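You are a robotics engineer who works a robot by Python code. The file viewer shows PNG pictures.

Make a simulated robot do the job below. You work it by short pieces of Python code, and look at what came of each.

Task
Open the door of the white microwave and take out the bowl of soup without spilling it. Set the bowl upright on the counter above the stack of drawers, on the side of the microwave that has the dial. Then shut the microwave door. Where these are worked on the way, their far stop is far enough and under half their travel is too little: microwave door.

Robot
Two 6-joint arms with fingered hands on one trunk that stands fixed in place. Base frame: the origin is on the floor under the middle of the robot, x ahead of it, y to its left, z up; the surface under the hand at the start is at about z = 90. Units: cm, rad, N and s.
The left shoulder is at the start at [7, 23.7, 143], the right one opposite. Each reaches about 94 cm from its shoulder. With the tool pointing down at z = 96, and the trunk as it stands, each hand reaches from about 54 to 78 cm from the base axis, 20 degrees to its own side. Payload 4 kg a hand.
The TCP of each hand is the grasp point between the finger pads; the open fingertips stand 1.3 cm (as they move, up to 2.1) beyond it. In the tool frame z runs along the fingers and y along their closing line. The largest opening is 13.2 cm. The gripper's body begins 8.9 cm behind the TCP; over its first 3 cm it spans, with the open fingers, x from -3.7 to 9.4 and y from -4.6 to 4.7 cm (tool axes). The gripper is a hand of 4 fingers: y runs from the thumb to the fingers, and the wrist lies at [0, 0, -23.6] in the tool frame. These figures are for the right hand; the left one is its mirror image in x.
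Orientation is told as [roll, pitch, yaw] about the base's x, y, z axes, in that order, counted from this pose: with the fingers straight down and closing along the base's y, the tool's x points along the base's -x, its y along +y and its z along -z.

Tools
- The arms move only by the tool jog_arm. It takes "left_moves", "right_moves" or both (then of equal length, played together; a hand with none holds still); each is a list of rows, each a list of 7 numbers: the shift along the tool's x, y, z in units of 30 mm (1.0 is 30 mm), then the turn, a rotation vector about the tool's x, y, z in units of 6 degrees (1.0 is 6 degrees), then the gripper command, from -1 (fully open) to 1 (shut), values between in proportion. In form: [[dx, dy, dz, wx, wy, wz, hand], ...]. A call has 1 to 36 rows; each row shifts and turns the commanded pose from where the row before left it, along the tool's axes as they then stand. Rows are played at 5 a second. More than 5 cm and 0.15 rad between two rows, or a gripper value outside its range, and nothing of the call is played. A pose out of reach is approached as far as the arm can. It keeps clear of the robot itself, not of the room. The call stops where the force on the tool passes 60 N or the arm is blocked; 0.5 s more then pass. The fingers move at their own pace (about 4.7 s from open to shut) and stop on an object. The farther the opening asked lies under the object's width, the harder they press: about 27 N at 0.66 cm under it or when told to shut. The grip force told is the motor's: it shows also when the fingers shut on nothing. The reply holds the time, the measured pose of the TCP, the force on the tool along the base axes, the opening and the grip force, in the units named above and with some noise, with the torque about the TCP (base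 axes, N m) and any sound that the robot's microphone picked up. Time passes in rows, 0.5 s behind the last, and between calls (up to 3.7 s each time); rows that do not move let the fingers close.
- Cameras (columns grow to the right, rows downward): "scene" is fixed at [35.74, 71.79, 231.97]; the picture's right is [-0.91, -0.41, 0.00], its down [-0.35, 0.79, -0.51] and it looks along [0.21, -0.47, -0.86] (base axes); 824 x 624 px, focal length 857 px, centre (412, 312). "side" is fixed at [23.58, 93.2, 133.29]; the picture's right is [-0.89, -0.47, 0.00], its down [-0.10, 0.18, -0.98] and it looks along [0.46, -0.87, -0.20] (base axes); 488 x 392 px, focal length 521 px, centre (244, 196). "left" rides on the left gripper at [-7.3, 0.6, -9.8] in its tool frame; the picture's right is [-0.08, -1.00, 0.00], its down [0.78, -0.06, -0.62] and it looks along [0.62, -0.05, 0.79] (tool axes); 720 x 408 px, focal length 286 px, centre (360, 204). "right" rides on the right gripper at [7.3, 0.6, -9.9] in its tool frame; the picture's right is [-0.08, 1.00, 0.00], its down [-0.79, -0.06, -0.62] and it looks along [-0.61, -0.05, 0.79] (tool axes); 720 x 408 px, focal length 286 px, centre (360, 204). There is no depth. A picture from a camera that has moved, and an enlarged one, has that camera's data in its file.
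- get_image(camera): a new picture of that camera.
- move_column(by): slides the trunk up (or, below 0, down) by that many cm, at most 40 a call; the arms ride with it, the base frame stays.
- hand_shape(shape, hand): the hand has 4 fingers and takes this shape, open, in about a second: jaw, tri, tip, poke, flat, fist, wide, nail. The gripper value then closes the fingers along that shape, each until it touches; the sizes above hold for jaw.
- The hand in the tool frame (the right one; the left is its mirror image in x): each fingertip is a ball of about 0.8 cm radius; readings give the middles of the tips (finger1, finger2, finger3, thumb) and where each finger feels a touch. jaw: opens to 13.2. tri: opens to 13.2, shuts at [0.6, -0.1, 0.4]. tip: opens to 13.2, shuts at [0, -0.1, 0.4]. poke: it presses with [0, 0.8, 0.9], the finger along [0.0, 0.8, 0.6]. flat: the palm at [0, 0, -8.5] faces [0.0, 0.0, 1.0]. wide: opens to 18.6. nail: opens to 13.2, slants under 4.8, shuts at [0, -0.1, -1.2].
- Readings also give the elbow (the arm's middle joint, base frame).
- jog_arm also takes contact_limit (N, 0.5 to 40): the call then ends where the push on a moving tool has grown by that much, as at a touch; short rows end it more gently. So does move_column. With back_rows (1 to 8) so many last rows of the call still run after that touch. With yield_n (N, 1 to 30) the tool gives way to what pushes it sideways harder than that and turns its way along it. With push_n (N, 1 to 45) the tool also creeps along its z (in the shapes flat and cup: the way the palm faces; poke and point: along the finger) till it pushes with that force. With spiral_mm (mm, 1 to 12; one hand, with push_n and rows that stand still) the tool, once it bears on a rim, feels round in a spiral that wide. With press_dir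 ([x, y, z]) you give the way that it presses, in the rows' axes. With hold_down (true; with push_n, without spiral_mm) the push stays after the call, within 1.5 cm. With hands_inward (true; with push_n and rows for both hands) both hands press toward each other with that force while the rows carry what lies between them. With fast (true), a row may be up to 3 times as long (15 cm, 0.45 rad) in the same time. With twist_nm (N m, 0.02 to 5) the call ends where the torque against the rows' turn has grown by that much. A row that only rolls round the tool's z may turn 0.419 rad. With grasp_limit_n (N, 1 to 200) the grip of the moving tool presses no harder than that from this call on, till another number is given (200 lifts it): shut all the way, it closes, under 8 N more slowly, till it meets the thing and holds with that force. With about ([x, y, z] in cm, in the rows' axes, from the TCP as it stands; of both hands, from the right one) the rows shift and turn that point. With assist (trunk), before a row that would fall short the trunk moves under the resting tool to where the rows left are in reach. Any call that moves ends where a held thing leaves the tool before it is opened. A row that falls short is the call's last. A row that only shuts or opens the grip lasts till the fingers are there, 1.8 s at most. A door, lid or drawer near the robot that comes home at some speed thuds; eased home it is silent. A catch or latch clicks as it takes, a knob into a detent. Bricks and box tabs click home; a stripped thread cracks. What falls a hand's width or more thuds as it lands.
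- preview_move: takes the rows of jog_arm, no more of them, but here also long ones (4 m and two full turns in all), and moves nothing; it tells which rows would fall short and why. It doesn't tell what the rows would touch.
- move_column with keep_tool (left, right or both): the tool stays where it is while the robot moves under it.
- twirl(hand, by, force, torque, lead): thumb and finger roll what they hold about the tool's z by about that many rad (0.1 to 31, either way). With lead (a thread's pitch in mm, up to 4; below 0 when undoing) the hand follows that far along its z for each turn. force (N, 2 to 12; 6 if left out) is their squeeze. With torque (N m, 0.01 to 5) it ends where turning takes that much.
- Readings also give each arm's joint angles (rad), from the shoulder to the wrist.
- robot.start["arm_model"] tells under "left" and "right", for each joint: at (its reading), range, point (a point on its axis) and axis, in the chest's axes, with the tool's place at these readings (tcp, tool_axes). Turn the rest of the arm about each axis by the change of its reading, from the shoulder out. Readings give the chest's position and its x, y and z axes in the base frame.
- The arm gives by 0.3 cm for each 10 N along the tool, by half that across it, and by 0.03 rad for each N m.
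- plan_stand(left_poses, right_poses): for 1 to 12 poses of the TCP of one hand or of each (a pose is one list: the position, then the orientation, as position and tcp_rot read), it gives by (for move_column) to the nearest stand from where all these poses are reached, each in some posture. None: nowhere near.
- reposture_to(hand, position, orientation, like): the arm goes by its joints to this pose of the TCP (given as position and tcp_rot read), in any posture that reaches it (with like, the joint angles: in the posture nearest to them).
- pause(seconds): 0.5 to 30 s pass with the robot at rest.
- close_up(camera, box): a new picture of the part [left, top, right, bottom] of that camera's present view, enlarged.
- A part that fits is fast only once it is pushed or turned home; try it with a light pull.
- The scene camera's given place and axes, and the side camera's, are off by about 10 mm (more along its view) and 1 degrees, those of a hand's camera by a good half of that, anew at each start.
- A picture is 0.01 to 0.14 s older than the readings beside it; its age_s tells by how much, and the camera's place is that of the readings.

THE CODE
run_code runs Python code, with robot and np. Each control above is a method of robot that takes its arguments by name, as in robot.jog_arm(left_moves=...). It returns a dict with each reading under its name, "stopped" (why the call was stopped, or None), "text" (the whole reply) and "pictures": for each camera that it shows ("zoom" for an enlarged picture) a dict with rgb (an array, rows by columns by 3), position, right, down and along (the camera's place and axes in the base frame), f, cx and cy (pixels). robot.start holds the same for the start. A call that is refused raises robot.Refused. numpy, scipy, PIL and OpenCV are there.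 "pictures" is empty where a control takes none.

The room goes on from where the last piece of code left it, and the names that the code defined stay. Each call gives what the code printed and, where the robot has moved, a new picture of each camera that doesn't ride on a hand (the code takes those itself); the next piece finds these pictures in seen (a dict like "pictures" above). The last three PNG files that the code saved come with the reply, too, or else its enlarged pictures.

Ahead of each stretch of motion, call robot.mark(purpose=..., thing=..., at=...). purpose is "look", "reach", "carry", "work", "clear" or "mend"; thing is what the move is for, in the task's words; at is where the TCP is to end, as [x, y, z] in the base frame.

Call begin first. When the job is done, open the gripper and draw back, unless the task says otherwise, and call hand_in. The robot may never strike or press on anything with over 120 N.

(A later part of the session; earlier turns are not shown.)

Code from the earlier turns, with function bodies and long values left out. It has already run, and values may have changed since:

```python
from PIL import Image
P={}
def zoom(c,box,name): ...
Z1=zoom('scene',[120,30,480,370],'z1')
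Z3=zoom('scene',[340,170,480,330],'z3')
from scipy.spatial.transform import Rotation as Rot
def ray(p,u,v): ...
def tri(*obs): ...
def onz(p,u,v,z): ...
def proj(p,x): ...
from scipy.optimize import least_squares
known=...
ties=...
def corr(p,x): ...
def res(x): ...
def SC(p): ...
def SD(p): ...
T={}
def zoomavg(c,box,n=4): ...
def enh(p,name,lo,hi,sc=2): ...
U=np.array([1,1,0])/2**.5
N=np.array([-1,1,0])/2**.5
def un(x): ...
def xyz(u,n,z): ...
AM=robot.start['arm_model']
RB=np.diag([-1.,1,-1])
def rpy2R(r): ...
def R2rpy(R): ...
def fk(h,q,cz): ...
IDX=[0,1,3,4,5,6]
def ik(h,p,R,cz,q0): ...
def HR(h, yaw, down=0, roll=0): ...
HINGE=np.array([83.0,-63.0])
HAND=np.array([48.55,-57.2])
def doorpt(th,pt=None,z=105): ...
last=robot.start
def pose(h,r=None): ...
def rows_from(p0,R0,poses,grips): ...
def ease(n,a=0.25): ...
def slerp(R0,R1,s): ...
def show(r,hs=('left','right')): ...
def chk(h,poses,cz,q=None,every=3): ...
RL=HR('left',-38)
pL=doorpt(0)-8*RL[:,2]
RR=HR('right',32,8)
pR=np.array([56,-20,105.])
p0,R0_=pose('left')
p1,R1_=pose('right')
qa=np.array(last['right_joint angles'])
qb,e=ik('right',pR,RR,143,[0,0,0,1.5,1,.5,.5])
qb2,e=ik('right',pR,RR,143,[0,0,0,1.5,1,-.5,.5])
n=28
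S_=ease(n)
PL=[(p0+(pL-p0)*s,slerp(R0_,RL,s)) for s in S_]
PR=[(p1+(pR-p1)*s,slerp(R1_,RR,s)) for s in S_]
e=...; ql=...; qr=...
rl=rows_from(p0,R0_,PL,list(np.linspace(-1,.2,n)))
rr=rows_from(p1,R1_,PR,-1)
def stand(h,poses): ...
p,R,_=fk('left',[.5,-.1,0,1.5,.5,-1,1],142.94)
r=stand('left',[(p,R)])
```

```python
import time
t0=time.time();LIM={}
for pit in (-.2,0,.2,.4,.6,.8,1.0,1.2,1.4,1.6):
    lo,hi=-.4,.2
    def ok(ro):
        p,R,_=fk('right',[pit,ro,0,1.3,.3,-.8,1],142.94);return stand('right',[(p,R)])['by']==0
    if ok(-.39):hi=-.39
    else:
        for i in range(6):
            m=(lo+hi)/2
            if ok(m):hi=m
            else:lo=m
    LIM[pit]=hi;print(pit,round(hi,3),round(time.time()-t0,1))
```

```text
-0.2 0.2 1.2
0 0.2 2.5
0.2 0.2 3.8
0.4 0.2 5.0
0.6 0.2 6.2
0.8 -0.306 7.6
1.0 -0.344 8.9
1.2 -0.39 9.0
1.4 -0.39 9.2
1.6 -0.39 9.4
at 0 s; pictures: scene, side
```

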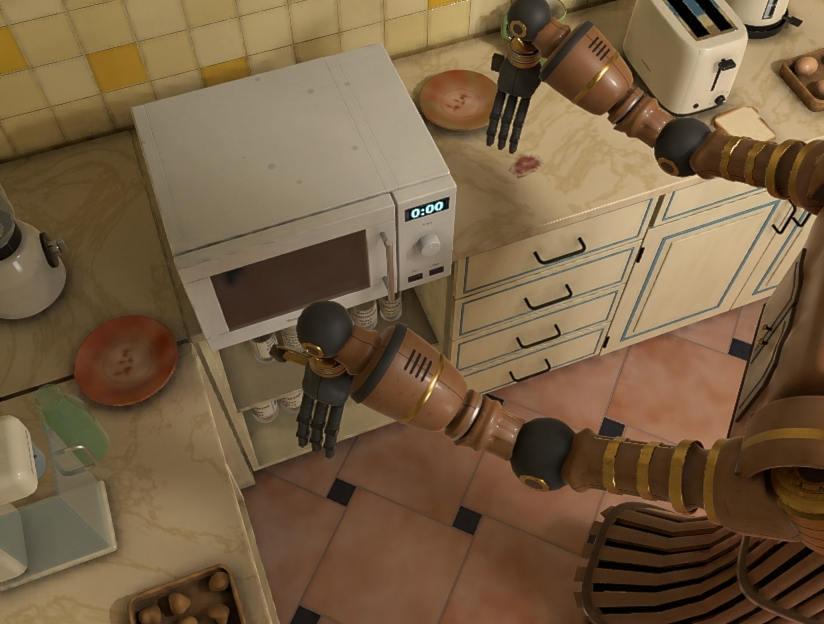

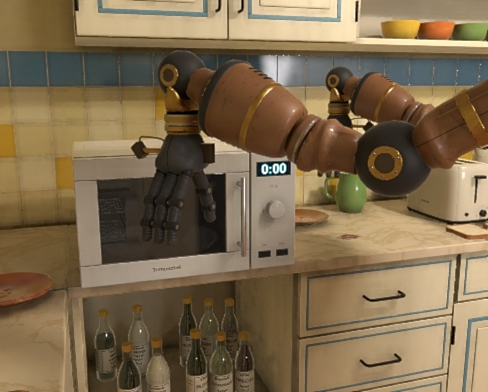

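```python
for pit in (-.2,0,.2,.3,.4,.5,.6,.7,.8,.9,1.0,1.1,1.2):
    lo,hi=-.4,.2
    def ok(ro):
        p,R,_=fk('left',[pit,ro,0,1.9,.1,-.5,1],142.94);return stand('left',[(p,R)])['by']==0
    if ok(-.39):hi=-.39
    else:
        for i in range(6):
            m=(lo+hi)/2
            if ok(m):hi=m
            else:lo=m
    LIM[pit]=hi;print(pit,round(hi,3))
```

```text
-0.2 -0.166
0 -0.166
0.2 -0.156
0.3 -0.156
0.4 -0.184
0.5 -0.222
0.6 -0.25
0.7 -0.278
0.8 -0.306
0.9 -0.325
1.0 -0.344
1.1 -0.372
1.2 -0.39
at 0 s; pictures: scene, side
```

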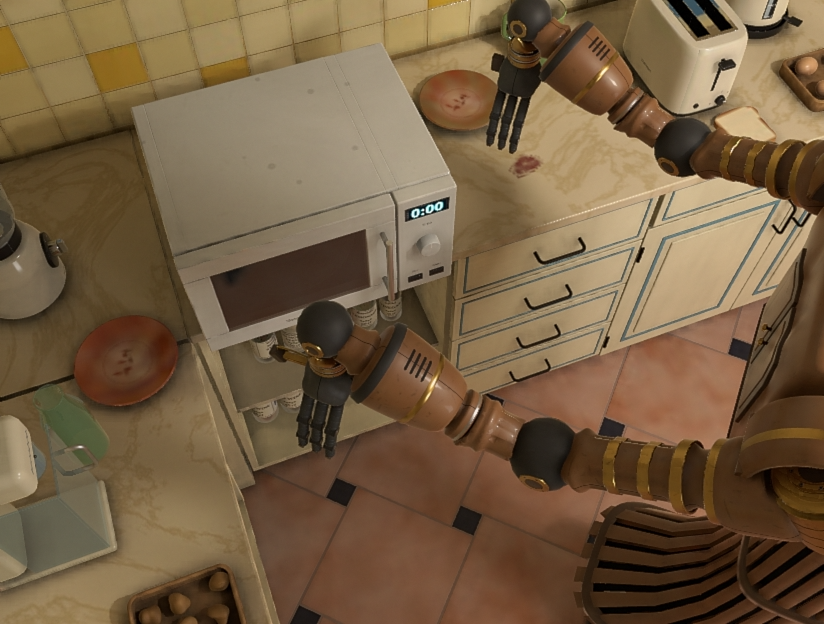

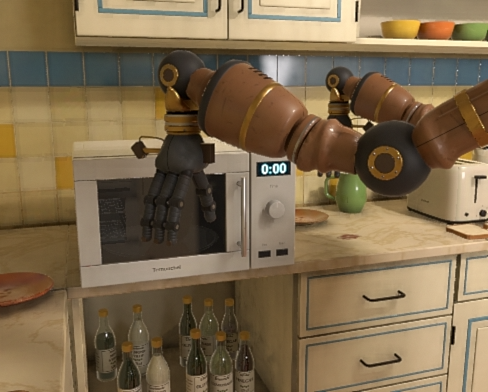

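```python
LP=sorted(k for k in LIM if k<=1.2)
def rollmargin(q):return q[1]-np.interp(q[0],LP,[LIM[k] for k in LP])
def chk(h,poses,cz,q=None,every=3):
    q=np.array(last[h+'_joint angles'] if q is None else q)
    for i,(p,R) in enumerate(poses):
        q1,e=ik(h,p,R,cz,q)
        if i%every==0 or i==len(poses)-1 or e>.05 or rollmargin(q1)<0.01:print(i,p,q1,'e',round(e,2),'dq',round(np.abs(q1-q).max(),2),'rm',round(rollmargin(q1),2),'elbow',fk(h,q1,cz)[2][3])
        q=q1
    return q
RL=HR('left',-55);pL=doorpt(0)-7*RL[:,2]
RR=HR('right',38,8);pR=xyz(26,-52,104)
n=28;S_=ease(n)
PL=[(p0+(pL-p0)*s,slerp(R0_,RL,s)) for s in S_]
PR=[(p1+(pR-p1)*(1-(1-s)**1.3),slerp(R1_,RR,s)) for s in S_]
ql=chk('left',PL,143,every=5);qr=chk('right',PR,143,every=5)
for cz in (135,125,115,104):
    ql,e=ik('left',pL,RL,cz,ql);qr,e2=ik('right',pR,RR,cz,qr);print(cz,ql,round(e,2),round(rollmargin(ql),2),qr,round(e2,2))
rl=rows_from(p0,R0_,PL,list(np.linspace(-1,.1,n)));rr=rows_from(p1,R1_,PR,-1)
print(np.linalg.norm(np.array(rr)[:,3:6],axis=1).max()*6)
print(robot.preview_move(left_moves=rl,right_moves=rr)['text'])
print([un(p+R@[2.3,8.2,.5]) for p,R in PR[::3]])
```

```text
0 [ 69.9   23.6  111.07] [ 0.92  0.    0.    1.07  0.01 -1.98  1.57] e 0.0 dq 0.01 rm 0.33 elbow [ 37.28  23.69 123.69]
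5 [ 70.03  20.07 110.18] [ 0.76 -0.01  0.    1.33  0.12 -1.87  1.51] e 0.0 dq 0.06 rm 0.28 elbow [ 33.81  23.17 119.1 ]
10 [ 70.22  14.82 108.85] [ 0.55 -0.03  0.    1.55  0.31 -1.59  1.38] e 0.0 dq 0.06 rm 0.21 elbow [ 28.28  22.68 114.08]
15 [ 70.41   9.57 107.52] [ 0.38 -0.04  0.    1.58  0.56 -1.23  1.11] e 0.0 dq 0.07 rm 0.14 elbow [ 23.3   22.26 111.02]
20 [ 70.59   4.31 106.19] [ 0.32 -0.06  0.    1.43  1.   -0.94  0.59] e 0.0 dq 0.13 rm 0.1 elbow [ 21.15  21.53 110.04]
25 [ 70.74   0.08 105.12] [ 0.38 -0.08  0.    1.13  1.51 -0.91 -0.04] e 0.0 dq 0.09 rm 0.09 elbow [ 23.04  20.69 110.99]
27 [ 70.76  -0.38 105.  ] [ 0.39 -0.09  0.    1.08  1.56 -0.92 -0.12] e 0.0 dq 0.02 rm 0.1 elbow [ 23.51  20.59 111.24]
0 [ 65.97 -45.04 111.11] [ 0.87  0.4   0.    1.07  0.28 -1.97 -1.76] e 0.0 dq 0.01 rm 0.72 elbow [ 34.27 -37.69 124.3 ]
3 [ 65.01 -42.68 110.49] [ 0.86  0.41  0.    1.06  0.41 -2.01 -1.59] e 0.08 dq 0.08 rm 0.73 elbow [ 33.92 -37.95 124.  ]
4 [ 64.51 -41.43 110.15] [ 0.85  0.42  0.    1.06  0.49 -2.01 -1.49] e 0.38 dq 0.1 rm 0.73 elbow [ 33.57 -38.19 123.7 ]
5 [ 63.95 -40.05 109.78] [ 0.82  0.43  0.    1.07  0.59 -2.01 -1.38] e 0.52 dq 0.11 rm 0.74 elbow [ 32.99 -38.53 123.17]
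6 [ 63.37 -38.63 109.4 ] [ 0.79  0.44  0.    1.1   0.69 -2.01 -1.25] e 0.41 dq 0.12 rm 0.74 elbow [ 32.24 -38.89 122.48]
10 [ 61.13 -33.12 107.93] [ 0.62  0.49  0.    1.23  1.1  -1.89 -0.77] e 0.0 dq 0.11 rm 0.75 elbow [ 27.85 -40.54 119.11]
15 [ 58.6  -26.88 106.27] [ 0.3   0.55  0.    1.46  1.48 -1.49 -0.3 ] e 0.0 dq 0.1 rm 0.7 elbow [ 19.07 -42.27 114.73]
20 [ 56.45 -21.58 104.85] [-0.02  0.5   0.    1.69  1.64 -0.99  0.01] e 0.0 dq 0.1 rm 0.66 elbow [  9.54 -40.82 111.52]
25 [ 55.22 -18.54 104.04] [-0.21  0.33  0.    1.83  1.59 -0.64  0.24] e 0.0 dq 0.04 rm 0.5 elbow [  3.08 -35.4  109.24]
27 [ 55.15 -18.38 104.  ] [-0.22  0.31  0.    1.84  1.58 -0.61  0.27] e 0.0 dq 0.01 rm 0.48 elbow [  2.51 -34.67 109.07]
135 [ 0.38 -0.1   0.    1.34  1.37 -0.95  0.18] 0.0 0.08 [-0.21  0.41  0.    2.05  1.34 -0.6   0.67] 0.0
125 [ 0.43 -0.12  0.    1.55  1.18 -1.02  0.5 ] 0.0 0.08 [-0.12  0.58  0.    2.25  1.11 -0.64  1.15] 0.0
115 [ 0.55 -0.13  0.    1.68  1.04 -1.11  0.75] 0.0 0.1 [ 0.07  0.75  0.    2.37  1.01 -0.76  1.54] 0.0
104 [ 0.75 -0.14  0.    1.72  0.94 -1.22  0.98] 0.0 0.15 [ 0.41  0.79  0.    2.4   1.08 -1.    1.76] 0.0
6.6099984118293245
right hand would fall short: row 5 (row 5: joint 5 at its end (1 is at the shoulder); short by 0.8 cm and 0.052 rad; another posture of the arm reaches the last pose; with assist the robot looks for a place from which the rows are in reach)
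left fingertips at the last pose, as now bent (base frame): [[77.1, 3.4, 107.3], [77.1, 3.4, 105.0], [77.1, 3.4, 102.7], [64.7, -5.1, 105.0]]
right fingertips at the last pose, as now bent (base frame): [[60.4, -23.7, 106.2], [60.1, -23.9, 103.9], [59.9, -24.1, 101.6], [50.9, -12.3, 103.9]]
[array([ 19.04, -71.11, 110.68]), array([ 20.98, -69.4 , 111.09]), array([ 23.95, -67.05, 111.73]), array([ 26.37, -65.31, 112.14]), array([ 27.91, -64.15, 112.1 ]), array([ 28.54, -63.28, 111.5 ]), array([ 28.36, -62.43, 110.3 ]), array([ 27.51, -61.43, 108.58]), array([ 26.38, -60.49, 106.88]), array([ 25.81, -60.24, 106.21])]
at 0 s; pictures: scene, side
```

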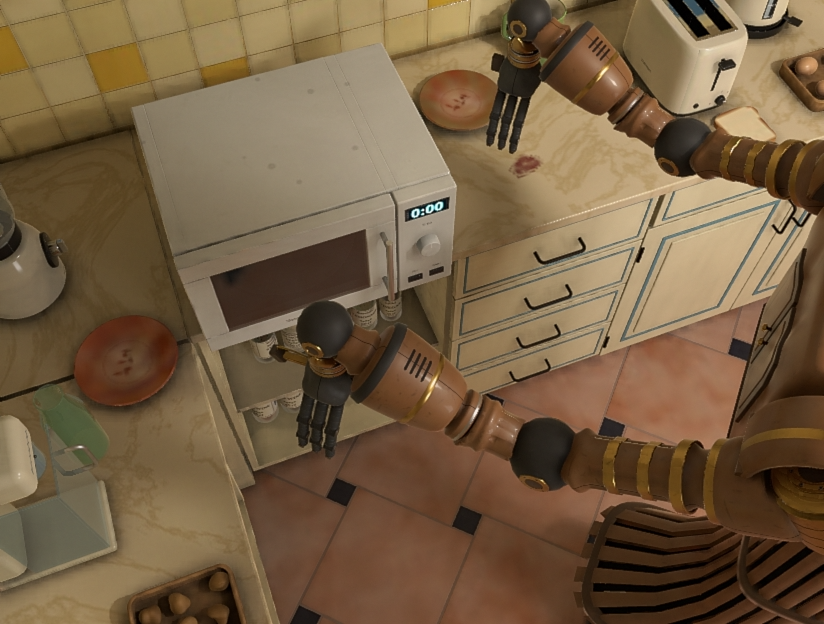

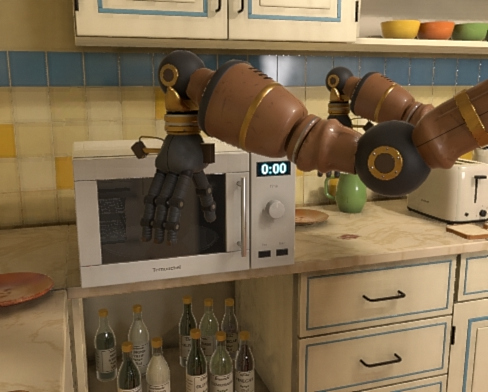

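```python
BOX={'panel':[34.7,45.5,-99.3,-61.2,90,119.1],'rwall':[45.5,47.3,-99.3,-64.4,90,119.1],'lwall':[81.4,83.3,-99.3,-64.4,90,119.1],
'floor':[45.5,83.3,-99.3,-64.4,90,95.8],'top':[45.5,83.3,-99.3,-64.4,116,119.1],'dial':[37.8,42.4,-61.3,-58.8,103.6,108.2],
'btn':[36.3,44,-61.3,-60.6,94,96],'counter':[-120,150,-127,-65.5,0,90],'lcounter':[86.5,150,-70,80,0,90],'drawh':[-2,15,-67,-63.5,0,82]}
def sdf(pts,b):
    c=np.array([(b[0]+b[1])/2,(b[2]+b[3])/2,(b[4]+b[5])/2]);h=np.array([b[1]-b[0],b[3]-b[2],b[5]-b[4]])/2
    d=np.abs(pts-c)-h;return np.linalg.norm(np.maximum(d,0),axis=1)+np.minimum(d.max(1),0)
MUN=np.array([U,N,[0,0,1]])
def handspheres(h,w):
    sx=1 if h=='right' else -1;yt=w/2+.8;s=[]
    zt=.5 if w<=13.2 else .5-1.8*(w-13.2)/5.4
    for x in(-2.3,0,2.3):
        s+=[[x,yt,zt,.85],[x,max(yt,3)-.1,zt-2.3,1.25],[x,max(3.4+.68*(yt-3.4),3.4),-5,1.35],[x,3.2,-9.8,1.5],[x,-3,-10.5,1.6]]
    s+=[[0,-yt,zt,.95],[0,-max(yt,3)+.1,zt-2.3,1.3],[0,-max(3.4+.68*(yt-3.4),3.4),-5,1.4]]
    s+=[[0,0,-13,4.2],[0,0,-17.5,3.2],[0,0,-23.6,3.9],[sx*7.6,.6,-10.8,2.0]]
    return np.array(s)
def clearance(h,p,R,w,q=None,cz=None,extra=None,skip=()):
    s=handspheres(h,w)
    if extra is not None:s=np.r_[s,extra]
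    pts=s[:,:3]@R.T+p;rad=s[:,3]
    if q is not None:
        _,_,J=fk(h,q,cz);W=J[5];a=(J[4]-W);a/=np.linalg.norm(a)
        pts=np.r_[pts,[W+a*5,W+a*11.5,W+a*16,W+a*21,J[3]]];rad=np.r_[rad,[3.6,6.8,6,4.8,5.3]]
    pu=pts@MUN.T;best=(99,None,None)
    for k,b in BOX.items():
        if k in skip:continue
        d=sdf(pu,b)-rad;i=int(d.argmin())
        if d[i]<best[0]:best=(round(float(d[i]),1),k,i)
    return best
pR=xyz(25,-51.5,104)
qb,e=ik('right',pR,RR,143,[-.2,.3,0,1.8,1.5,-.6,.3])
PR=[(p1+(pR-p1)*(1-(1-s)**1.3),fk('right',qa+(qb-qa)*s,143)[1]) for s in S_]
qr=chk('right',PR,143,every=4)
q=qa
for p,R in PR[::2]:
    q,e=ik('right',p,R,143,q);print(clearance('right',p,R,13.2,q,143),end=' ')
print([clearance('left',p,R,6.6*(1-g)) for (p,R),g in list(zip(PL,np.linspace(-1,.1,n)))[::3]])
rr=rows_from(p1,R1_,PR,-1)
print(np.linalg.norm(np.array(rr)[:,3:6],axis=1).max()*6)
print(robot.preview_move(left_moves=rl,right_moves=rr)['text'])
```

```text
0 [ 65.96 -45.04 111.11] [ 0.86  0.4   0.    1.08  0.29 -1.97 -1.76] e 0.0 dq 0.01 rm 0.72 elbow [ 34.05 -37.75 124.04]
4 [ 64.36 -41.48 110.15] [ 0.69  0.44  0.    1.34  0.5  -1.93 -1.49] e 0.0 dq 0.1 rm 0.72 elbow [ 30.06 -39.04 120.16]
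8 [ 61.86 -35.95 108.65] [ 0.45  0.53  0.    1.61  0.81 -1.73 -1.03] e 0.0 dq 0.11 rm 0.73 elbow [ 23.34 -41.64 116.53]
12 [ 59.5  -30.72 107.24] [ 0.22  0.6   0.    1.77  1.06 -1.4  -0.63] e 0.0 dq 0.09 rm 0.75 elbow [ 16.56 -43.85 114.85]
16 [ 57.36 -25.99 105.96] [ 0.02  0.6   0.    1.84  1.25 -1.06 -0.3 ] e 0.0 dq 0.08 rm 0.77 elbow [ 10.68 -43.94 113.55]
20 [ 55.52 -21.89 104.85] [-0.13  0.51  0.    1.87  1.42 -0.8  -0.04] e 0.0 dq 0.06 rm 0.67 elbow [  5.84 -41.04 111.55]
24 [ 54.29 -19.17 104.12] [-0.23  0.37  0.    1.86  1.56 -0.63  0.19] e 0.0 dq 0.05 rm 0.54 elbow [  2.3  -36.63 109.8 ]
27 [ 54.09 -18.74 104.  ] [-0.25  0.33  0.    1.86  1.6  -0.59  0.25] e 0.0 dq 0.01 rm 0.5 elbow [  1.49 -35.39 109.46]
(11.9, 'panel', 1) (11.3, 'panel', 1) (10.4, 'panel', 0) (9.2, 'panel', 0) (8.3, 'panel', 0) (7.7, 'panel', 0) (7.5, 'panel', 0) (7.0, 'panel', 10) (7.0, 'panel', 10) (7.2, 'panel', 10) (7.6, 'panel', 10) (8.2, 'panel', 10) (8.8, 'panel', 10) (9.1, 'panel', 10) [(23.7, 'lcounter', 0), (24.0, 'lcounter', 0), (23.3, 'dial', 15), (20.8, 'dial', 15), (18.3, 'dial', 15), (15.9, 'dial', 15), (13.6, 'dial', 15), (11.2, 'dial', 15), (9.2, 'dial', 15), (8.4, 'dial', 15)]
8.528622203278974
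every row is in reach
left fingertips at the last pose, as now bent (base frame): [[77.1, 3.4, 107.3], [77.1, 3.4, 105.0], [77.1, 3.4, 102.7], [64.7, -5.1, 105.0]]
right fingertips at the last pose, as now bent (base frame): [[59.4, -24.1, 106.2], [59.1, -24.3, 103.9], [58.9, -24.5, 101.7], [49.9, -12.6, 103.9]]
at 0 s; pictures: scene, side
```

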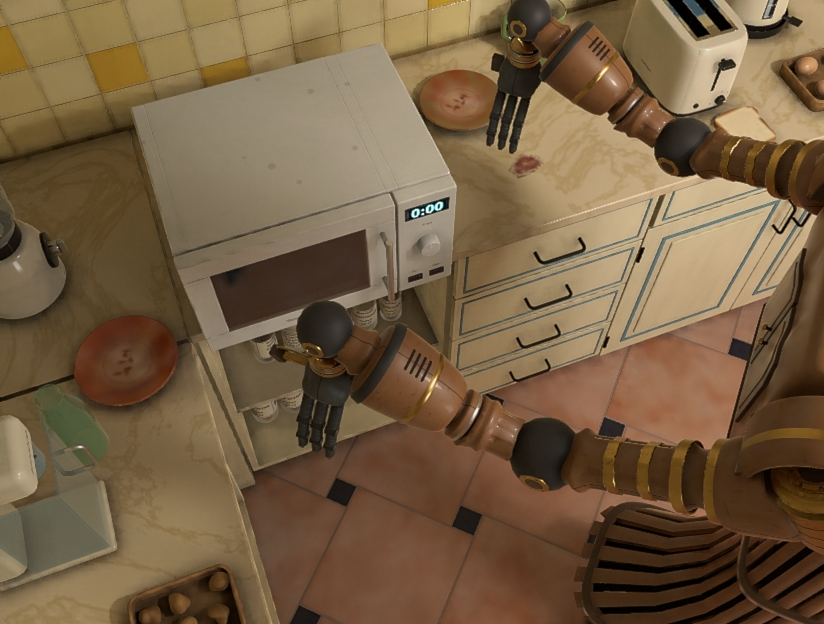

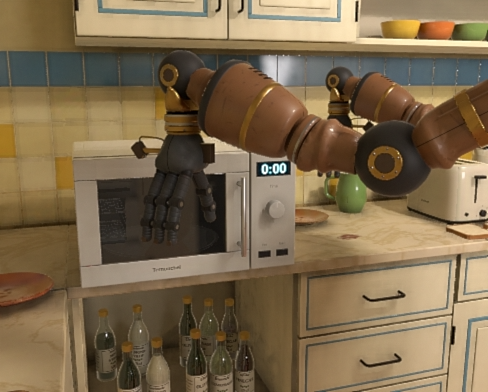

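```python
n=30;S_=ease(n)
PL=[(p0+(pL-p0)*s,slerp(R0_,RL,s)) for s in S_]
PR=[(p1+(pR-p1)*(1-(1-s)**1.3),fk('right',qa+(qb-qa)*s,143)[1]) for s in S_]
rl=rows_from(p0,R0_,PL,list(np.linspace(-1,.2,n)));rr=rows_from(p1,R1_,PR,-1)
robot.mark(purpose='reach',thing='microwave door',at=[float(v) for v in pL])
last=robot.jog_arm(left_moves=rl,right_moves=rr);show(last)
if last['stopped'] is None:
    last=robot.move_column(by=-38.5,keep_tool='both');show(last)
def pic(c,name=None):
    p=robot.get_image(camera=c)['pictures'][c];Image.fromarray(p['rgb']).save((name or c)+'.png');return p
L1=pic('left');R1=pic('right')
```

```text
t 6.5 stopped None chest [-0.05, -0.01, 142.94]
left {'position': [70.67, -0.39, 104.97], 'tcp_rot': [0.229, -1.566, -1.185], 'force': [-0.6, -0.1, 0.5], 'ft_torque': [-0.02, -0.03, 0.01], 'grip_width': 5.28, 'gripper_force': 0.1, 'shape': 'jaw', 'fingertips': [[-2.29, 3.53, 0.48], [-0.06, 3.53, 0.48], [2.29, 3.54, 0.51], [0.04, -3.58, 0.37]], 'joint angles': [0.386, -0.087, 0.0, 1.101, 1.546, -0.922, -0.101], 'elbow': [23.25, 20.78, 111.08]}
right {'position': [54.01, -18.73, 103.79], 'tcp_rot': [0.022, 1.432, -2.455], 'force': [0.2, 0.1, 0.1], 'ft_torque': [0.03, 0.01, 0.01], 'grip_width': 13.19, 'gripper_force': 0.1, 'shape': 'jaw', 'fingertips': [[2.29, 7.4, 0.63], [0.01, 7.37, 0.44], [-2.26, 7.4, 0.42], [0.02, -7.47, 0.41]], 'joint angles': [-0.257, 0.337, 0.0, 1.866, 1.606, -0.59, 0.253], 'elbow': [1.54, -35.58, 109.49]}
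left joints allow a turn about the tool's z of [2.793, -2.967]
right joints allow a turn about the tool's z of [2.618, -3.142]
t 13.0 stopped None chest [0.08, 0.06, 104.53]
left {'position': [70.7, -0.42, 104.95], 'tcp_rot': [0.02, -1.565, -0.979], 'force': [0.8, -0.7, 0.3], 'ft_torque': [0.0, -0.01, 0.0], 'grip_width': 5.28, 'gripper_force': 0.1, 'shape': 'jaw', 'fingertips': [[-2.29, 3.53, 0.48], [-0.06, 3.53, 0.48], [2.29, 3.54, 0.51], [0.04, -3.58, 0.37]], 'joint angles': [0.742, -0.141, 0.0, 1.724, 0.932, -1.225, 0.977], 'elbow': [33.21, 18.78, 80.46]}
right {'position': [54.11, -18.65, 104.07], 'tcp_rot': [0.026, 1.432, -2.447], 'force': [0.4, 0.0, -0.6], 'ft_torque': [0.0, 0.0, 0.02], 'grip_width': 13.19, 'gripper_force': 0.0, 'shape': 'jaw', 'fingertips': [[2.29, 7.4, 0.63], [0.01, 7.37, 0.44], [-2.26, 7.4, 0.42], [0.02, -7.47, 0.41]], 'joint angles': [0.356, 0.916, 0.0, 2.429, 1.093, -0.894, 1.817], 'elbow': [17.54, -52.28, 85.22]}
at 13 s; pictures: scene, side, left.png, right.png
```

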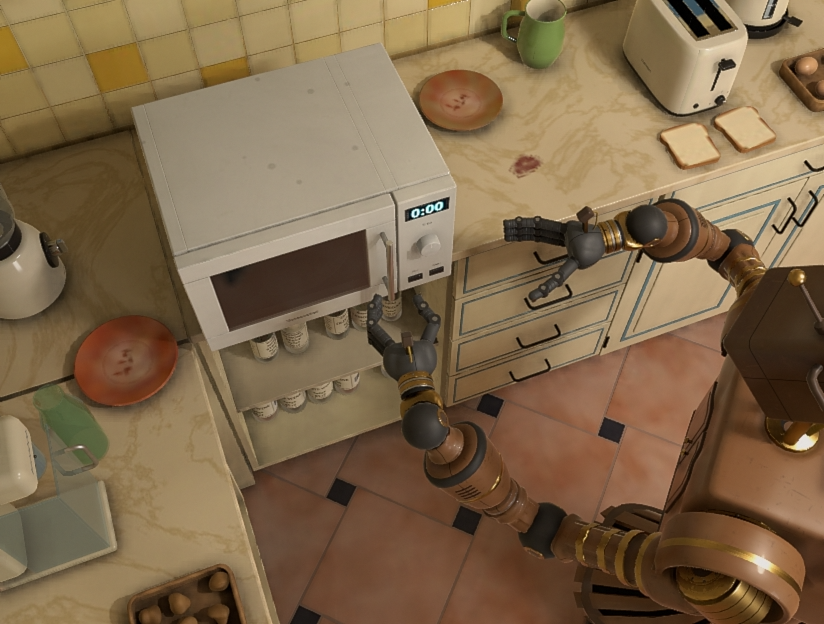

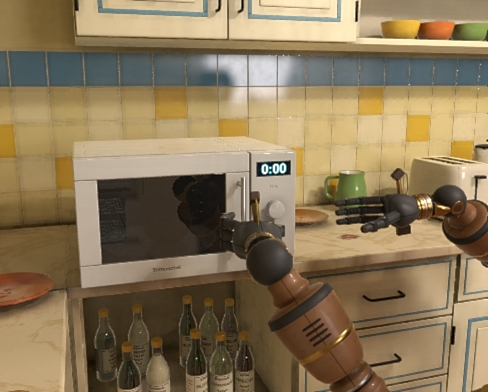

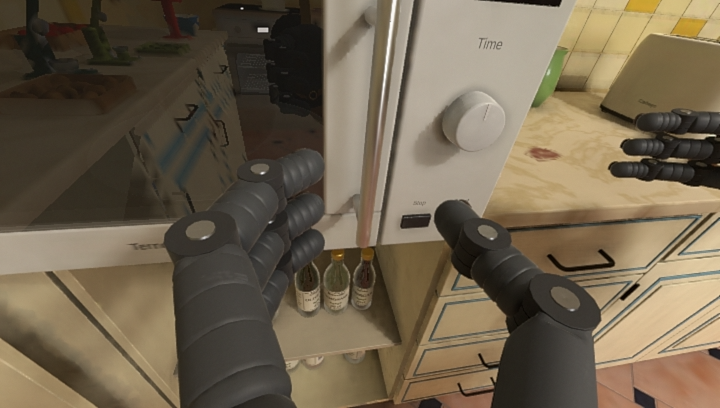

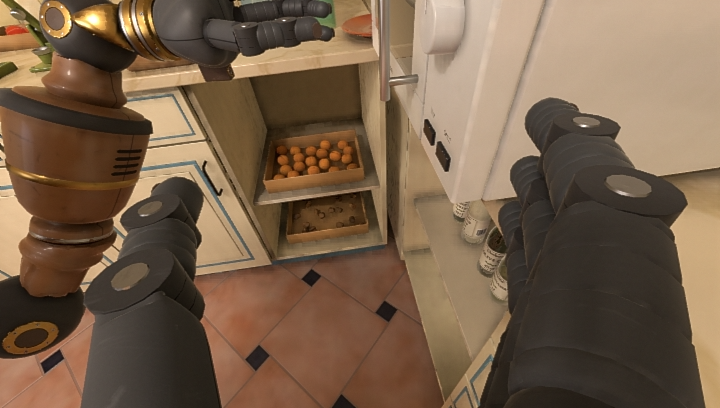

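```python
st1=last
for k in ('hbot','dial','stop','start','pBR','pBL','pbot','ptop'):
    print(k,T[k],proj(L1,T[k]),proj(R1,T[k]))
def tips(h,r=None):
    r=r or last;p,R=pose(h,r);return np.array(r[h+'_fingertips'])@R.T+p
for h in('left','right'):
    for w in tips(h):print(h,w,proj(L1,w),proj(R1,w),proj(SC(P['scene']),w),proj(SD(P['side']),w))
print(tri((L1,363,243),(R1,385,99)))
Z12=zoomavg('side',[120,185,230,270]);enh(Z12,'z12',20,80)
Z13=zoom('scene',[340,220,470,380],'z13')
```

```text
hbot [74.75 -6.01 96.36] [350.48 233.52] [385.57 100.4 ]
dial [ 70.   -13.33 105.9 ] [475.74 108.62] [429.55  29.13]
stop [ 72.91 -13.08  95.05] [408.56 212.24] [430.16 133.78]
start [ 69.78 -16.13  95.1 ] [450.71 209.9 ] [443.  157.2]
pBR [ 67.78 -18.71  91.75] [468.13 229.56] [453.31 203.45]
pBL [ 75.47 -11.09  91.79] [371.77 235.59] [422.91 142.14]
pbot [77.45 -8.76 98.1 ] [345.49 187.82] [418.05  82.07]
ptop [ 77.37  -8.74 112.11] [358.03 -16.  ] [429.81 -89.35]
left [ 73.87   1.2  107.24] [272.67 141.49] [321.87 -12.17] [377.06 299.57] [231.14 216.18]
left [ 73.87   1.21 105.01] [278.36 189.23] [325.22  13.09] [377.57 306.43] [231.27 226.72]
left [ 73.88   1.21 102.66] [283.05 228.79] [328.65  36.99] [378.01 313.35] [231.33 237.7 ]
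left [ 67.98  -2.78 104.91] [441.06 202.83] [314.41  34.51] [417.37 300.65] [265.37 225.94]
right [ 59.43 -23.87 106.28] [650.82 106.68] [544.24 126.26] [505.84 224.42] [336.33 203.81]
right [ 59.02 -24.16 104.05] [637.53 133.77] [529.04 178.12] [507.39 231.26] [338.12 212.97]
right [ 58.78 -24.4  101.8 ] [623.34 157.55] [516.43 217.89] [507.95 237.92] [339.11 222.09]
right [ 49.8  -12.54 104.01] [920.35 284.41] [196.43 200.3 ] [532.73 296.  ] [364.22 229.13]
(array([73.8 , -6.13, 96.54]), [0.53, 0.53])
z13 (624, 824, 3) {'position': array([ 35.74,  71.79, 231.97]), 'right': array([-0.91, -0.41,  0.  ]), 'down': array([-0.35,  0.79, -0.51]), 'along': array([ 0.21, -0.47, -0.86]), 'f': 3343.1, 'cx': 439.3, 'cy': 358.8, 'age_s': 0.133}
at 13 s; pictures: z12.png, z13.png
```

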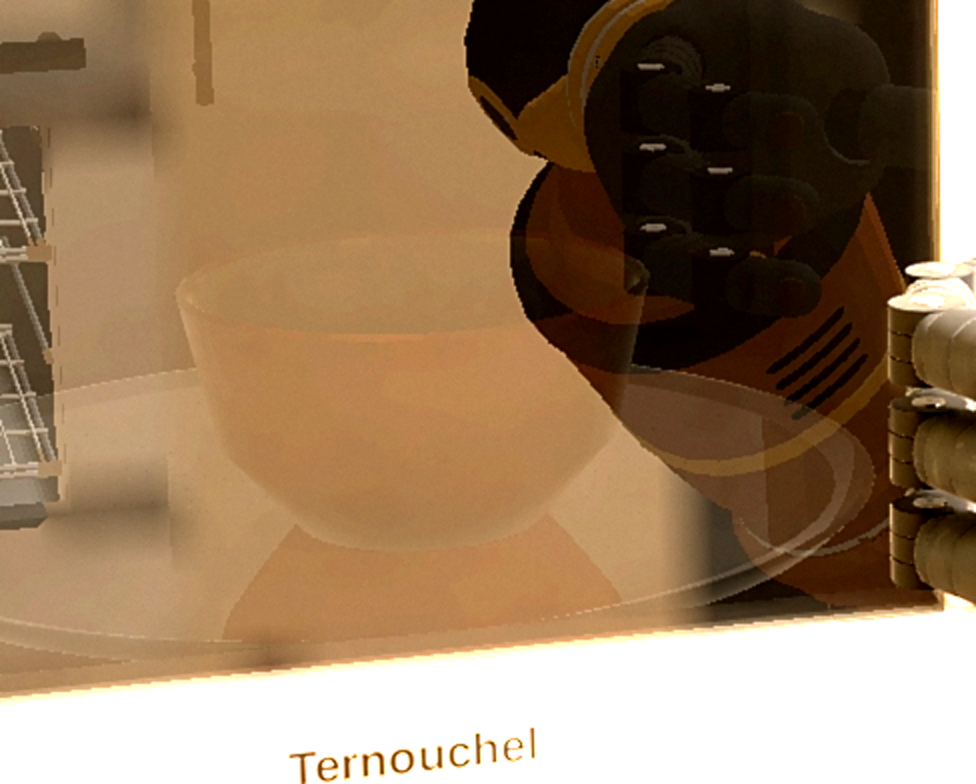

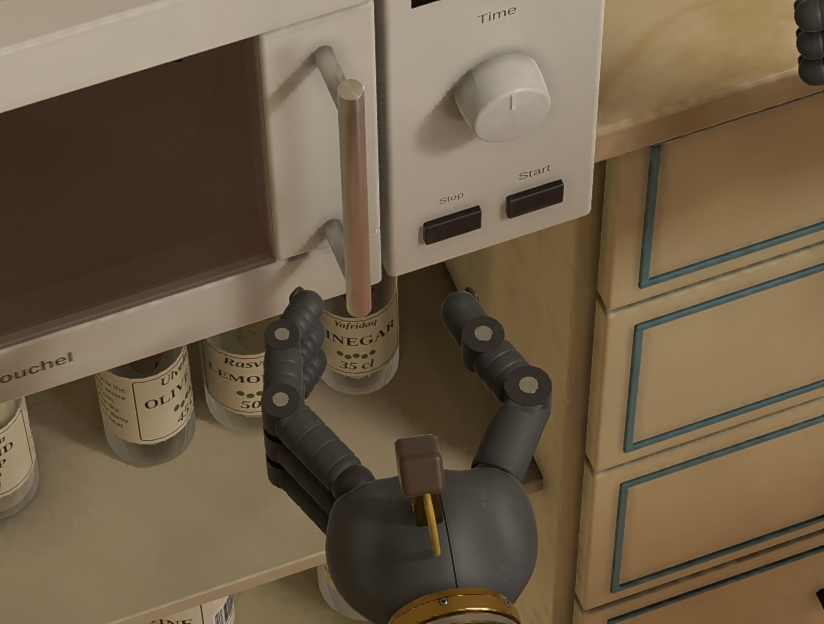

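```python
def corrc(p,x):
    q=dict(p);C=np.c_[p['right'],p['down'],p['along']];C2=C@Rot.from_rotvec(x[3:6]).as_matrix()
    q['position']=np.array(p['position'])+C@x[:3];q['right'],q['down'],q['along']=C2.T;return q
tl,tr=tips('left',st1),tips('right',st1)
known2=known+[('scene',Z13,307,305,tl[0]),('scene',Z13,460,309,tl[3]),
('left',L1,304,169,tl[0]),('left',L1,308,209,tl[1]),('left',L1,310,243,tl[2]),('left',L1,454,218,tl[3]),
('left',L1,646,122,tr[0]),('left',L1,631,147,tr[1]),('left',L1,618,170,tr[2]),
('right',R1,551,121,tr[0]),('right',R1,530,173,tr[1]),('right',R1,516,216,tr[2]),('right',R1,179,199,tr[3]),
('right',R1,322,9,tl[1]),('right',R1,311,29,tl[3])]
TI={k:[('scene',)+a,('side',)+b] for k,(a,b) in ties.items()}
TI['hbot']+=[('left',L1,363,243),('right',R1,385,99)]
TI['dial']+=[('left',L1,481,124)]
TI['stop']+=[('left',L1,416,222),('right',R1,428,133)]
TI['start']+=[('right',R1,441,157)]
TI['pBL']+=[('left',L1,379,245)]
TI['pBR']+=[('right',R1,453,204)]
TI['pbot']+=[('left',L1,357,201),('right',R1,416,79)]
TI['ptop']+=[('left',L1,371,17)]
TI['stain']=[('scene',P['scene'],526,165),('right',P['right'],277,50),('left',L1,544,154),('side',P['side'],349,236.5)]
CN=['scene','side','left','right']
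def bundle():
    global CC
    def pts(X):return {k:tri(*[(corrc(p,X[c]),u,v) for c,p,u,v in ob])[0] for k,ob in TI.items()}
    def res(x):
        X={c:x[6*i:6*i+6] for i,c in enumerate(CN)};r=[]
        for c in X:
            k=1 if c in('scene','side') else .6;r+=list(X[c][:3]/k/[.8,.8,1.5])+list(X[c][3:]/0.017/k)
        for c,p,u,v,w in known2:
            o,d=ray(corrc(p,X[c]),u,v);e=w-o;r+=list((e-d*(e@d))/(0.15 if np.linalg.norm(e)>20 else .08))
        W=pts(X)
        for k,ob in TI.items():
            for c,p,u,v in ob:
                o,d=ray(corrc(p,X[c]),u,v);e=W[k]-o;r+=list((e-d*(e@d))/(0.12 if k!='stain' else .3))
        return np.array(r)
    s=least_squares(res,np.zeros(24));CC={c:s.x[6*i:6*i+6] for i,c in enumerate(CN)}
    for c in CC:print(c,np.round(CC[c],3).tolist())
    print('rms',np.sqrt(np.mean(s.fun[24:]**2)),np.abs(s.fun[24:]).max());return pts(CC)
T=bundle()
for k in T:print(k,T[k],un(T[k]))
def C(c,p):return corrc(p,CC[c])
p,R=pose('left')
for nm,u,v,z in[('pip',280,399,108.3),('dip',283,333,108.2),('tpip',528,386,106.2),('tdip',483,333,106.1)]:
    print(nm,R.T@(onz(C('scene',Z13),u,v,z)-p))
print('door top inner corners',un(onz(C('scene',Z1),181,415,119.1)),un(onz(C('scene',Z3),332,92,119.1)),un(onz(C('scene',Z3),351,134,119.1)))
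```

```text
scene [0.442, -0.649, -0.718, 0.015, -0.004, -0.001]
side [0.277, 0.562, 0.934, 0.005, 0.006, 0.007]
left [-0.997, -0.682, -1.356, 0.011, 0.001, 0.007]
right [0.327, 0.099, 0.692, 0.002, -0.001, -0.002]
rms 0.38607241790575153 1.4767778814586712
htop [ 74.81  -6.16 114.08] [ 48.55 -57.25 114.08]
hbot [74.79 -6.1  96.25] [ 48.57 -57.19  96.25]
dial [ 69.98 -13.23 106.  ] [ 40.12 -58.84 106.  ]
stop [ 72.86 -13.03  94.99] [ 42.31 -60.74  94.99]
start [ 69.74 -16.09  95.03] [ 37.93 -60.69  95.03]
pBR [ 67.77 -18.75  91.67] [ 34.67 -61.18  91.67]
pBL [ 75.45 -10.96  91.76] [ 45.6  -61.1   91.76]
dBL [102.21  15.67  91.64] [ 83.36 -61.19  91.64]
dTL [102.04  15.77 118.93] [ 83.3  -61.   118.93]
bTL [128.97 -11.33 119.17] [ 83.18 -99.2  119.17]
wTL [ 98.95  12.57 114.54] [ 78.86 -61.08 114.54]
wBR [79.55 -6.63 96.63] [ 51.56 -60.94  96.63]
ptop [ 77.38  -8.65 112.1 ] [ 48.6  -60.84 112.1 ]
pbot [77.39 -8.66 98.09] [ 48.6  -60.85  98.09]
stain [ 64.02 -52.68  90.4 ] [  8.02 -82.52  90.4 ]
pip [-3.32  5.38 -4.55]
dip [-3.24  4.69 -1.18]
tpip [-1.22 -5.62 -4.74]
tdip [-1.14 -4.22 -1.58]
door top inner corners [ 83.21 -63.81 119.1 ] [ 46.05 -63.46 119.1 ] [ 46.09 -60.97 119.1 ]
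at 13 s; pictures: none, as the robot has not moved
```

```python
HINGE=np.array([82.7,-62.5]);HAND=np.array([48.56,-57.22])
def G(w,full=13.2):return float(np.clip(1-2*w/full,-1,1))
p0,R0_=pose('left');tgt=doorpt(0)+1.2*RL[:,2]
S_=ease(7,.35)
PL=[(p0+(tgt-p0)*s,slerp(R0_,RL,s)) for s in S_]+[(tgt,RL)]
rl=rows_from(p0,R0_,PL,[G(w) for w in np.linspace(5,3,7)]+[1])
robot.mark(purpose='reach',thing='microwave door',at=[float(v) for v in tgt])
last=robot.jog_arm(left_moves=rl);show(last,['left'])
L2=pic('left');Z14=zoom('scene',[340,210,470,340],'z14')
```

```text
t 16.6 stopped None chest [0.08, 0.04, 104.53]
left {'position': [75.37, -7.25, 104.97], 'tcp_rot': [-2.105, -1.568, 1.143], 'force': [-0.5, -1.7, 0.1], 'ft_torque': [-0.01, 0.02, 0.02], 'grip_width': 0.0, 'gripper_force': 3.2, 'shape': 'jaw', 'fingertips': [[-2.21, 0.17, 0.27], [-0.04, 0.7, 0.54], [2.29, 0.17, 0.26], [-0.1, -0.57, 0.24]], 'joint angles': [0.846, -0.274, 0.0, 1.471, 0.848, -1.114, 0.862], 'elbow': [34.92, 13.87, 84.09]}
left joints allow a turn about the tool's z of [3.84, -2.094]
z14 (624, 824, 3) {'position': array([ 35.74,  71.79, 231.97]), 'right': array([-0.91, -0.41,  0.  ]), 'down': array([-0.35,  0.79, -0.51]), 'along': array([ 0.21, -0.47, -0.86]), 'f': 4114.6, 'cx': 445.6, 'cy': 489.6, 'age_s': 0.129}
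at 17 s; pictures: scene, side, left.png, z14.png
```

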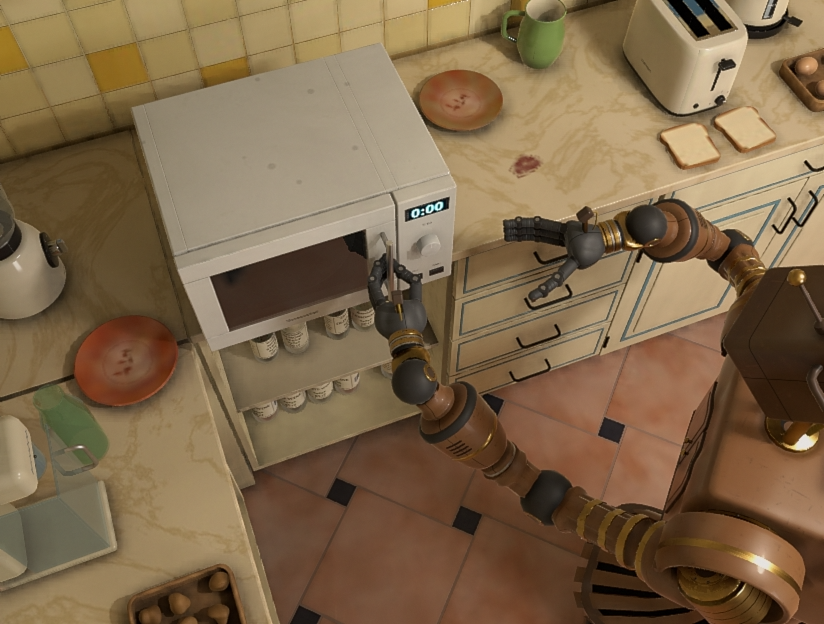

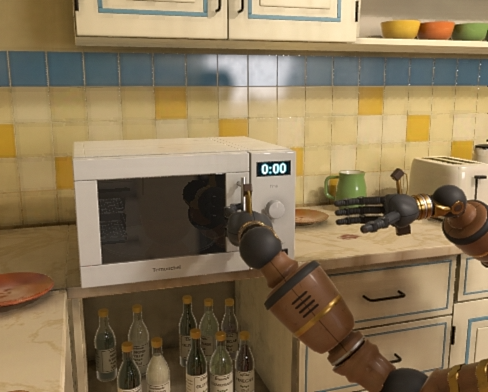

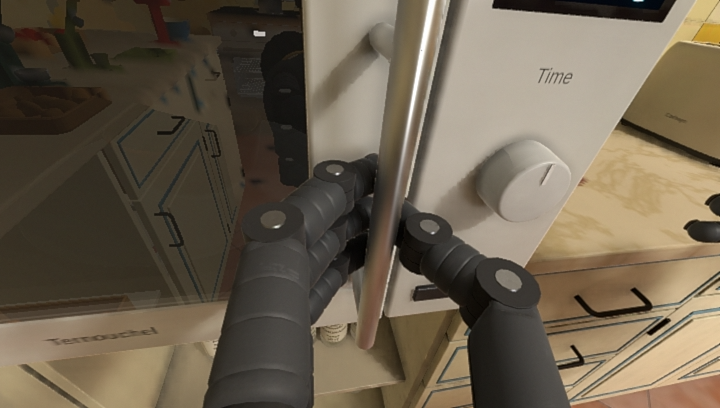

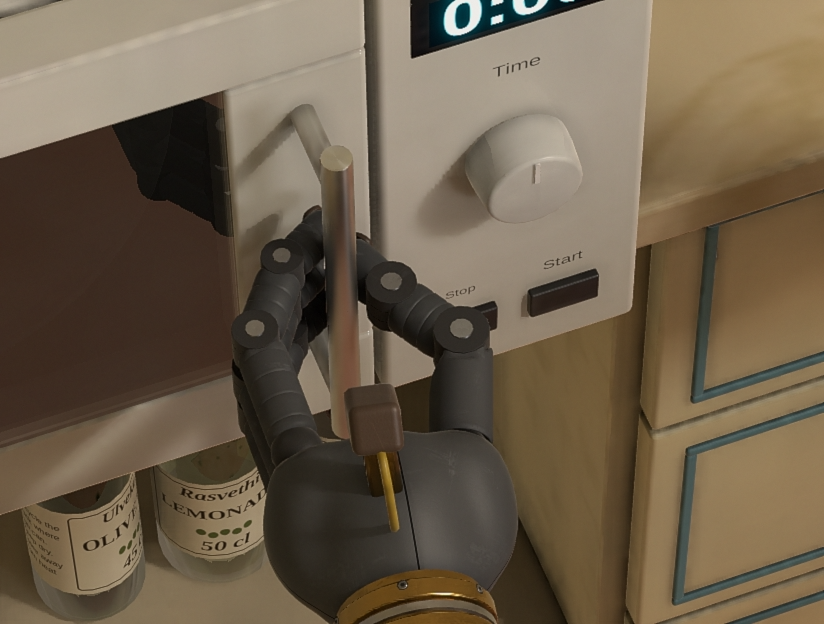

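```python
p0,R0_=pose('left')
S_=ease(28,.3)
def cage(th,yaw,d=1.2):
    R=HR('left',yaw);return doorpt(th)+d*R[:,2],R
PL=[cage(62*s,-55-12*s) for s in S_]
chk('left',PL,104.53,every=6)
rl=rows_from(p0,R0_,PL,1)
pv=robot.preview_move(left_moves=rl)['text'];print(pv)
if pv.startswith('every'):
    robot.mark(purpose='work',thing='microwave door',at=[float(v) for v in PL[-1][0]])
    last=robot.jog_arm(left_moves=rl);show(last,['left'])
    L3=pic('left');Z15=zoom('scene',[150,220,450,520],'z15')
```

```text
0 [ 75.39  -6.98 105.  ] [ 0.84 -0.27  0.    1.47  0.85 -1.12  0.86] e 0.0 dq 0.0 rm 0.04 elbow [34.83 14.1  83.94]
6 [ 72.01  -1.31 105.  ] [ 0.78 -0.14  0.    1.63  0.98 -1.21  0.92] e 0.0 dq 0.04 rm 0.16 elbow [34.15 18.68 81.55]
12 [ 69.06   8.41 105.  ] [ 0.74  0.16  0.    1.71  1.31 -1.23  0.96] e 0.0 dq 0.06 rm 0.45 elbow [33.24 29.21 80.64]
18 [ 69.08  18.58 105.  ] [ 0.77  0.42  0.    1.56  1.66 -1.25  0.82] e 0.0 dq 0.05 rm 0.72 elbow [32.03 38.37 83.36]
24 [ 71.46  26.94 105.  ] [ 0.9   0.53  0.    1.25  1.84 -1.4   0.62] e 0.0 dq 0.05 rm 0.85 elbow [33.2  41.67 87.79]
27 [ 72.04  28.21 105.  ] [ 0.94  0.53  0.    1.18  1.85 -1.43  0.58] e 0.0 dq 0.01 rm 0.86 elbow [33.69 41.84 88.77]
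every row is in reach
left fingertips at the last pose, as now bent (base frame): [[72.4, 28.2, 107.3], [73.0, 28.2, 105.0], [72.5, 28.2, 102.7], [71.7, 27.9, 105.0]]
t 22.7 stopped None chest [0.08, 0.07, 104.53]
left {'position': [72.23, 28.49, 105.18], 'tcp_rot': [2.673, -1.569, 2.442], 'force': [0.0, -0.1, -0.3], 'ft_torque': [-0.02, 0.01, -0.01], 'grip_width': 0.0, 'gripper_force': 2.9, 'shape': 'jaw', 'fingertips': [[-2.32, 0.3, 0.45], [-0.01, 0.86, 0.7], [2.33, 0.29, 0.46], [-0.02, -0.61, 0.25]], 'joint angles': [0.941, 0.532, 0.0, 1.169, 1.847, -1.433, 0.583], 'elbow': [33.77, 41.74, 89.03]}
left joints allow a turn about the tool's z of [3.491, -2.443]
z15 (624, 824, 3) {'position': array([ 35.74,  71.79, 231.97]), 'right': array([-0.91, -0.41,  0.  ]), 'down': array([-0.35,  0.79, -0.51]), 'along': array([ 0.21, -0.47, -0.86]), 'f': 1783.0, 'cx': 645.0, 'cy': 191.4, 'age_s': 0.1}
at 23 s; pictures: scene, side, left.png, z15.png
```

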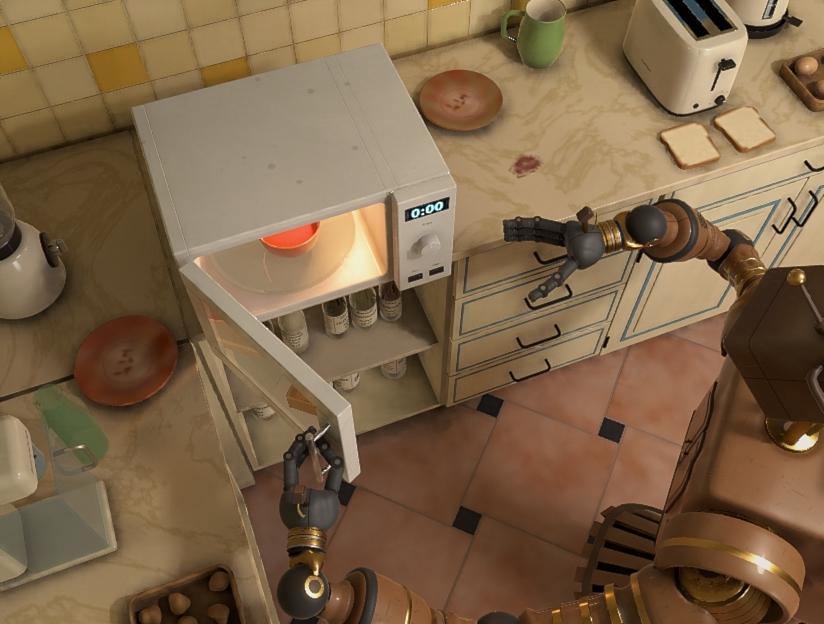

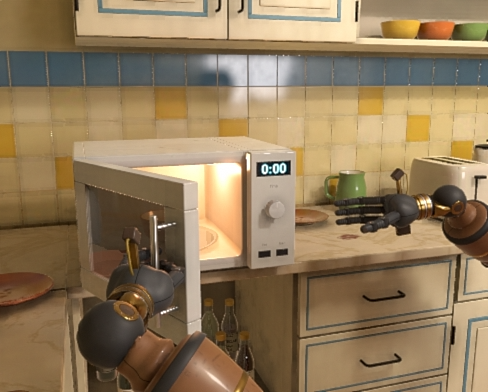

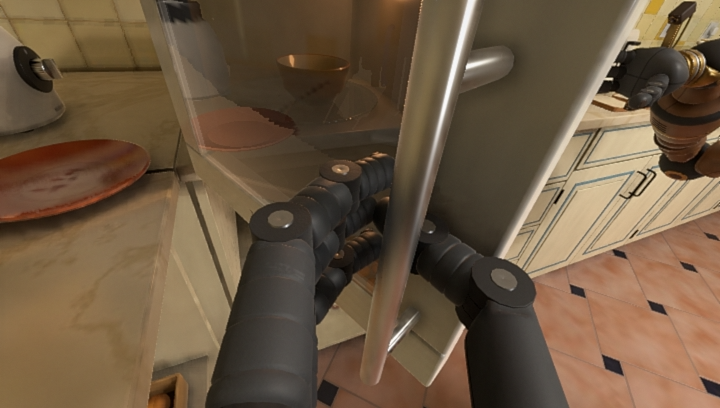

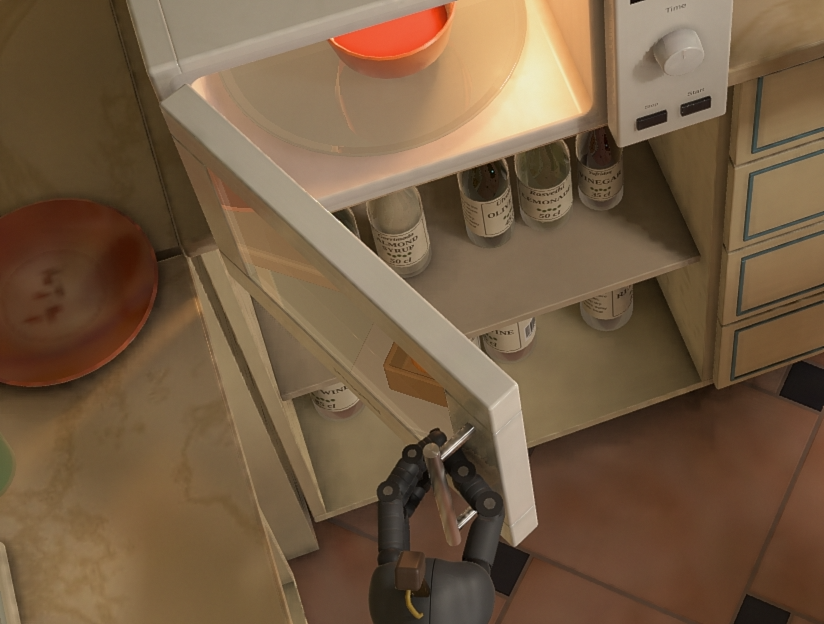

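```python
cs=C('scene',Z15)
A=np.array([un(onz(cs,u,v,z))[:2] for u,v,z in[(431,451,114.08),(516,383,119.0),(490,408,119.0),(187,84,119.0),(162,104,119.0)]])
B=np.array([[48.55,-57.25],[46.05,-63.5],[46.05,-61.0],[83.3,-63.5],[83.3,-61.0]])
print(A)
def fit(A,B):
    def f(x):
        c,s=np.cos(x[2]),np.sin(x[2]);r=B-x[:2]
        return (x[:2]+np.c_[c*r[:,0]+s*r[:,1],-s*r[:,0]+c*r[:,1]]-A).ravel()
    s=least_squares(f,[83,-62,1]);print(s.x[:2],np.degrees(s.x[2]),s.fun)
fit(A,B)
print('hbot',un(onz(C('left',L3),371,377,96.3)))
Z16=zoom('scene',[235,195,365,300],'z16');Z17=zoom('left',[250,30,400,120],'z17')
Z18=zoom('scene',[60,240,240,420],'z18')
```

```text
[[ 72.   -27.93]
 [ 65.03 -28.51]
 [ 67.34 -27.34]
 [ 80.72 -62.02]
 [ 82.96 -60.87]]
[ 83.13 -60.82] 65.09419862015831 [-0.2  -0.02  0.06  0.19  0.01  0.08  0.05 -0.08  0.08 -0.18]
hbot [ 72.15 -27.68  96.3 ]
z16 (624, 824, 3) {'position': array([ 35.74,  71.79, 231.97]), 'right': array([-0.91, -0.41,  0.  ]), 'down': array([-0.35,  0.79, -0.51]), 'along': array([ 0.21, -0.47, -0.86]), 'f': 5094.3, 'cx': 1077.6, 'cy': 695.3, 'age_s': 0.122}
z17 (408, 720, 3) {'position': array([ 68.9 ,  37.51, 112.43]), 'right': array([-0.92, -0.39,  0.08]), 'down': array([-0.3 ,  0.54, -0.79]), 'along': array([ 0.27, -0.74, -0.61]), 'f': 1296.1, 'cx': 518.7, 'cy': 788.8, 'age_s': 0.13}
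z18 (624, 824, 3) {'position': array([ 35.74,  71.79, 231.97]), 'right': array([-0.91, -0.41,  0.  ]), 'down': array([-0.35,  0.79, -0.51]), 'along': array([ 0.21, -0.47, -0.86]), 'f': 2971.7, 'cx': 1320.3, 'cy': 249.6, 'age_s': 0.122}
at 25 s; pictures: z16.png, z17.png, z18.png
```

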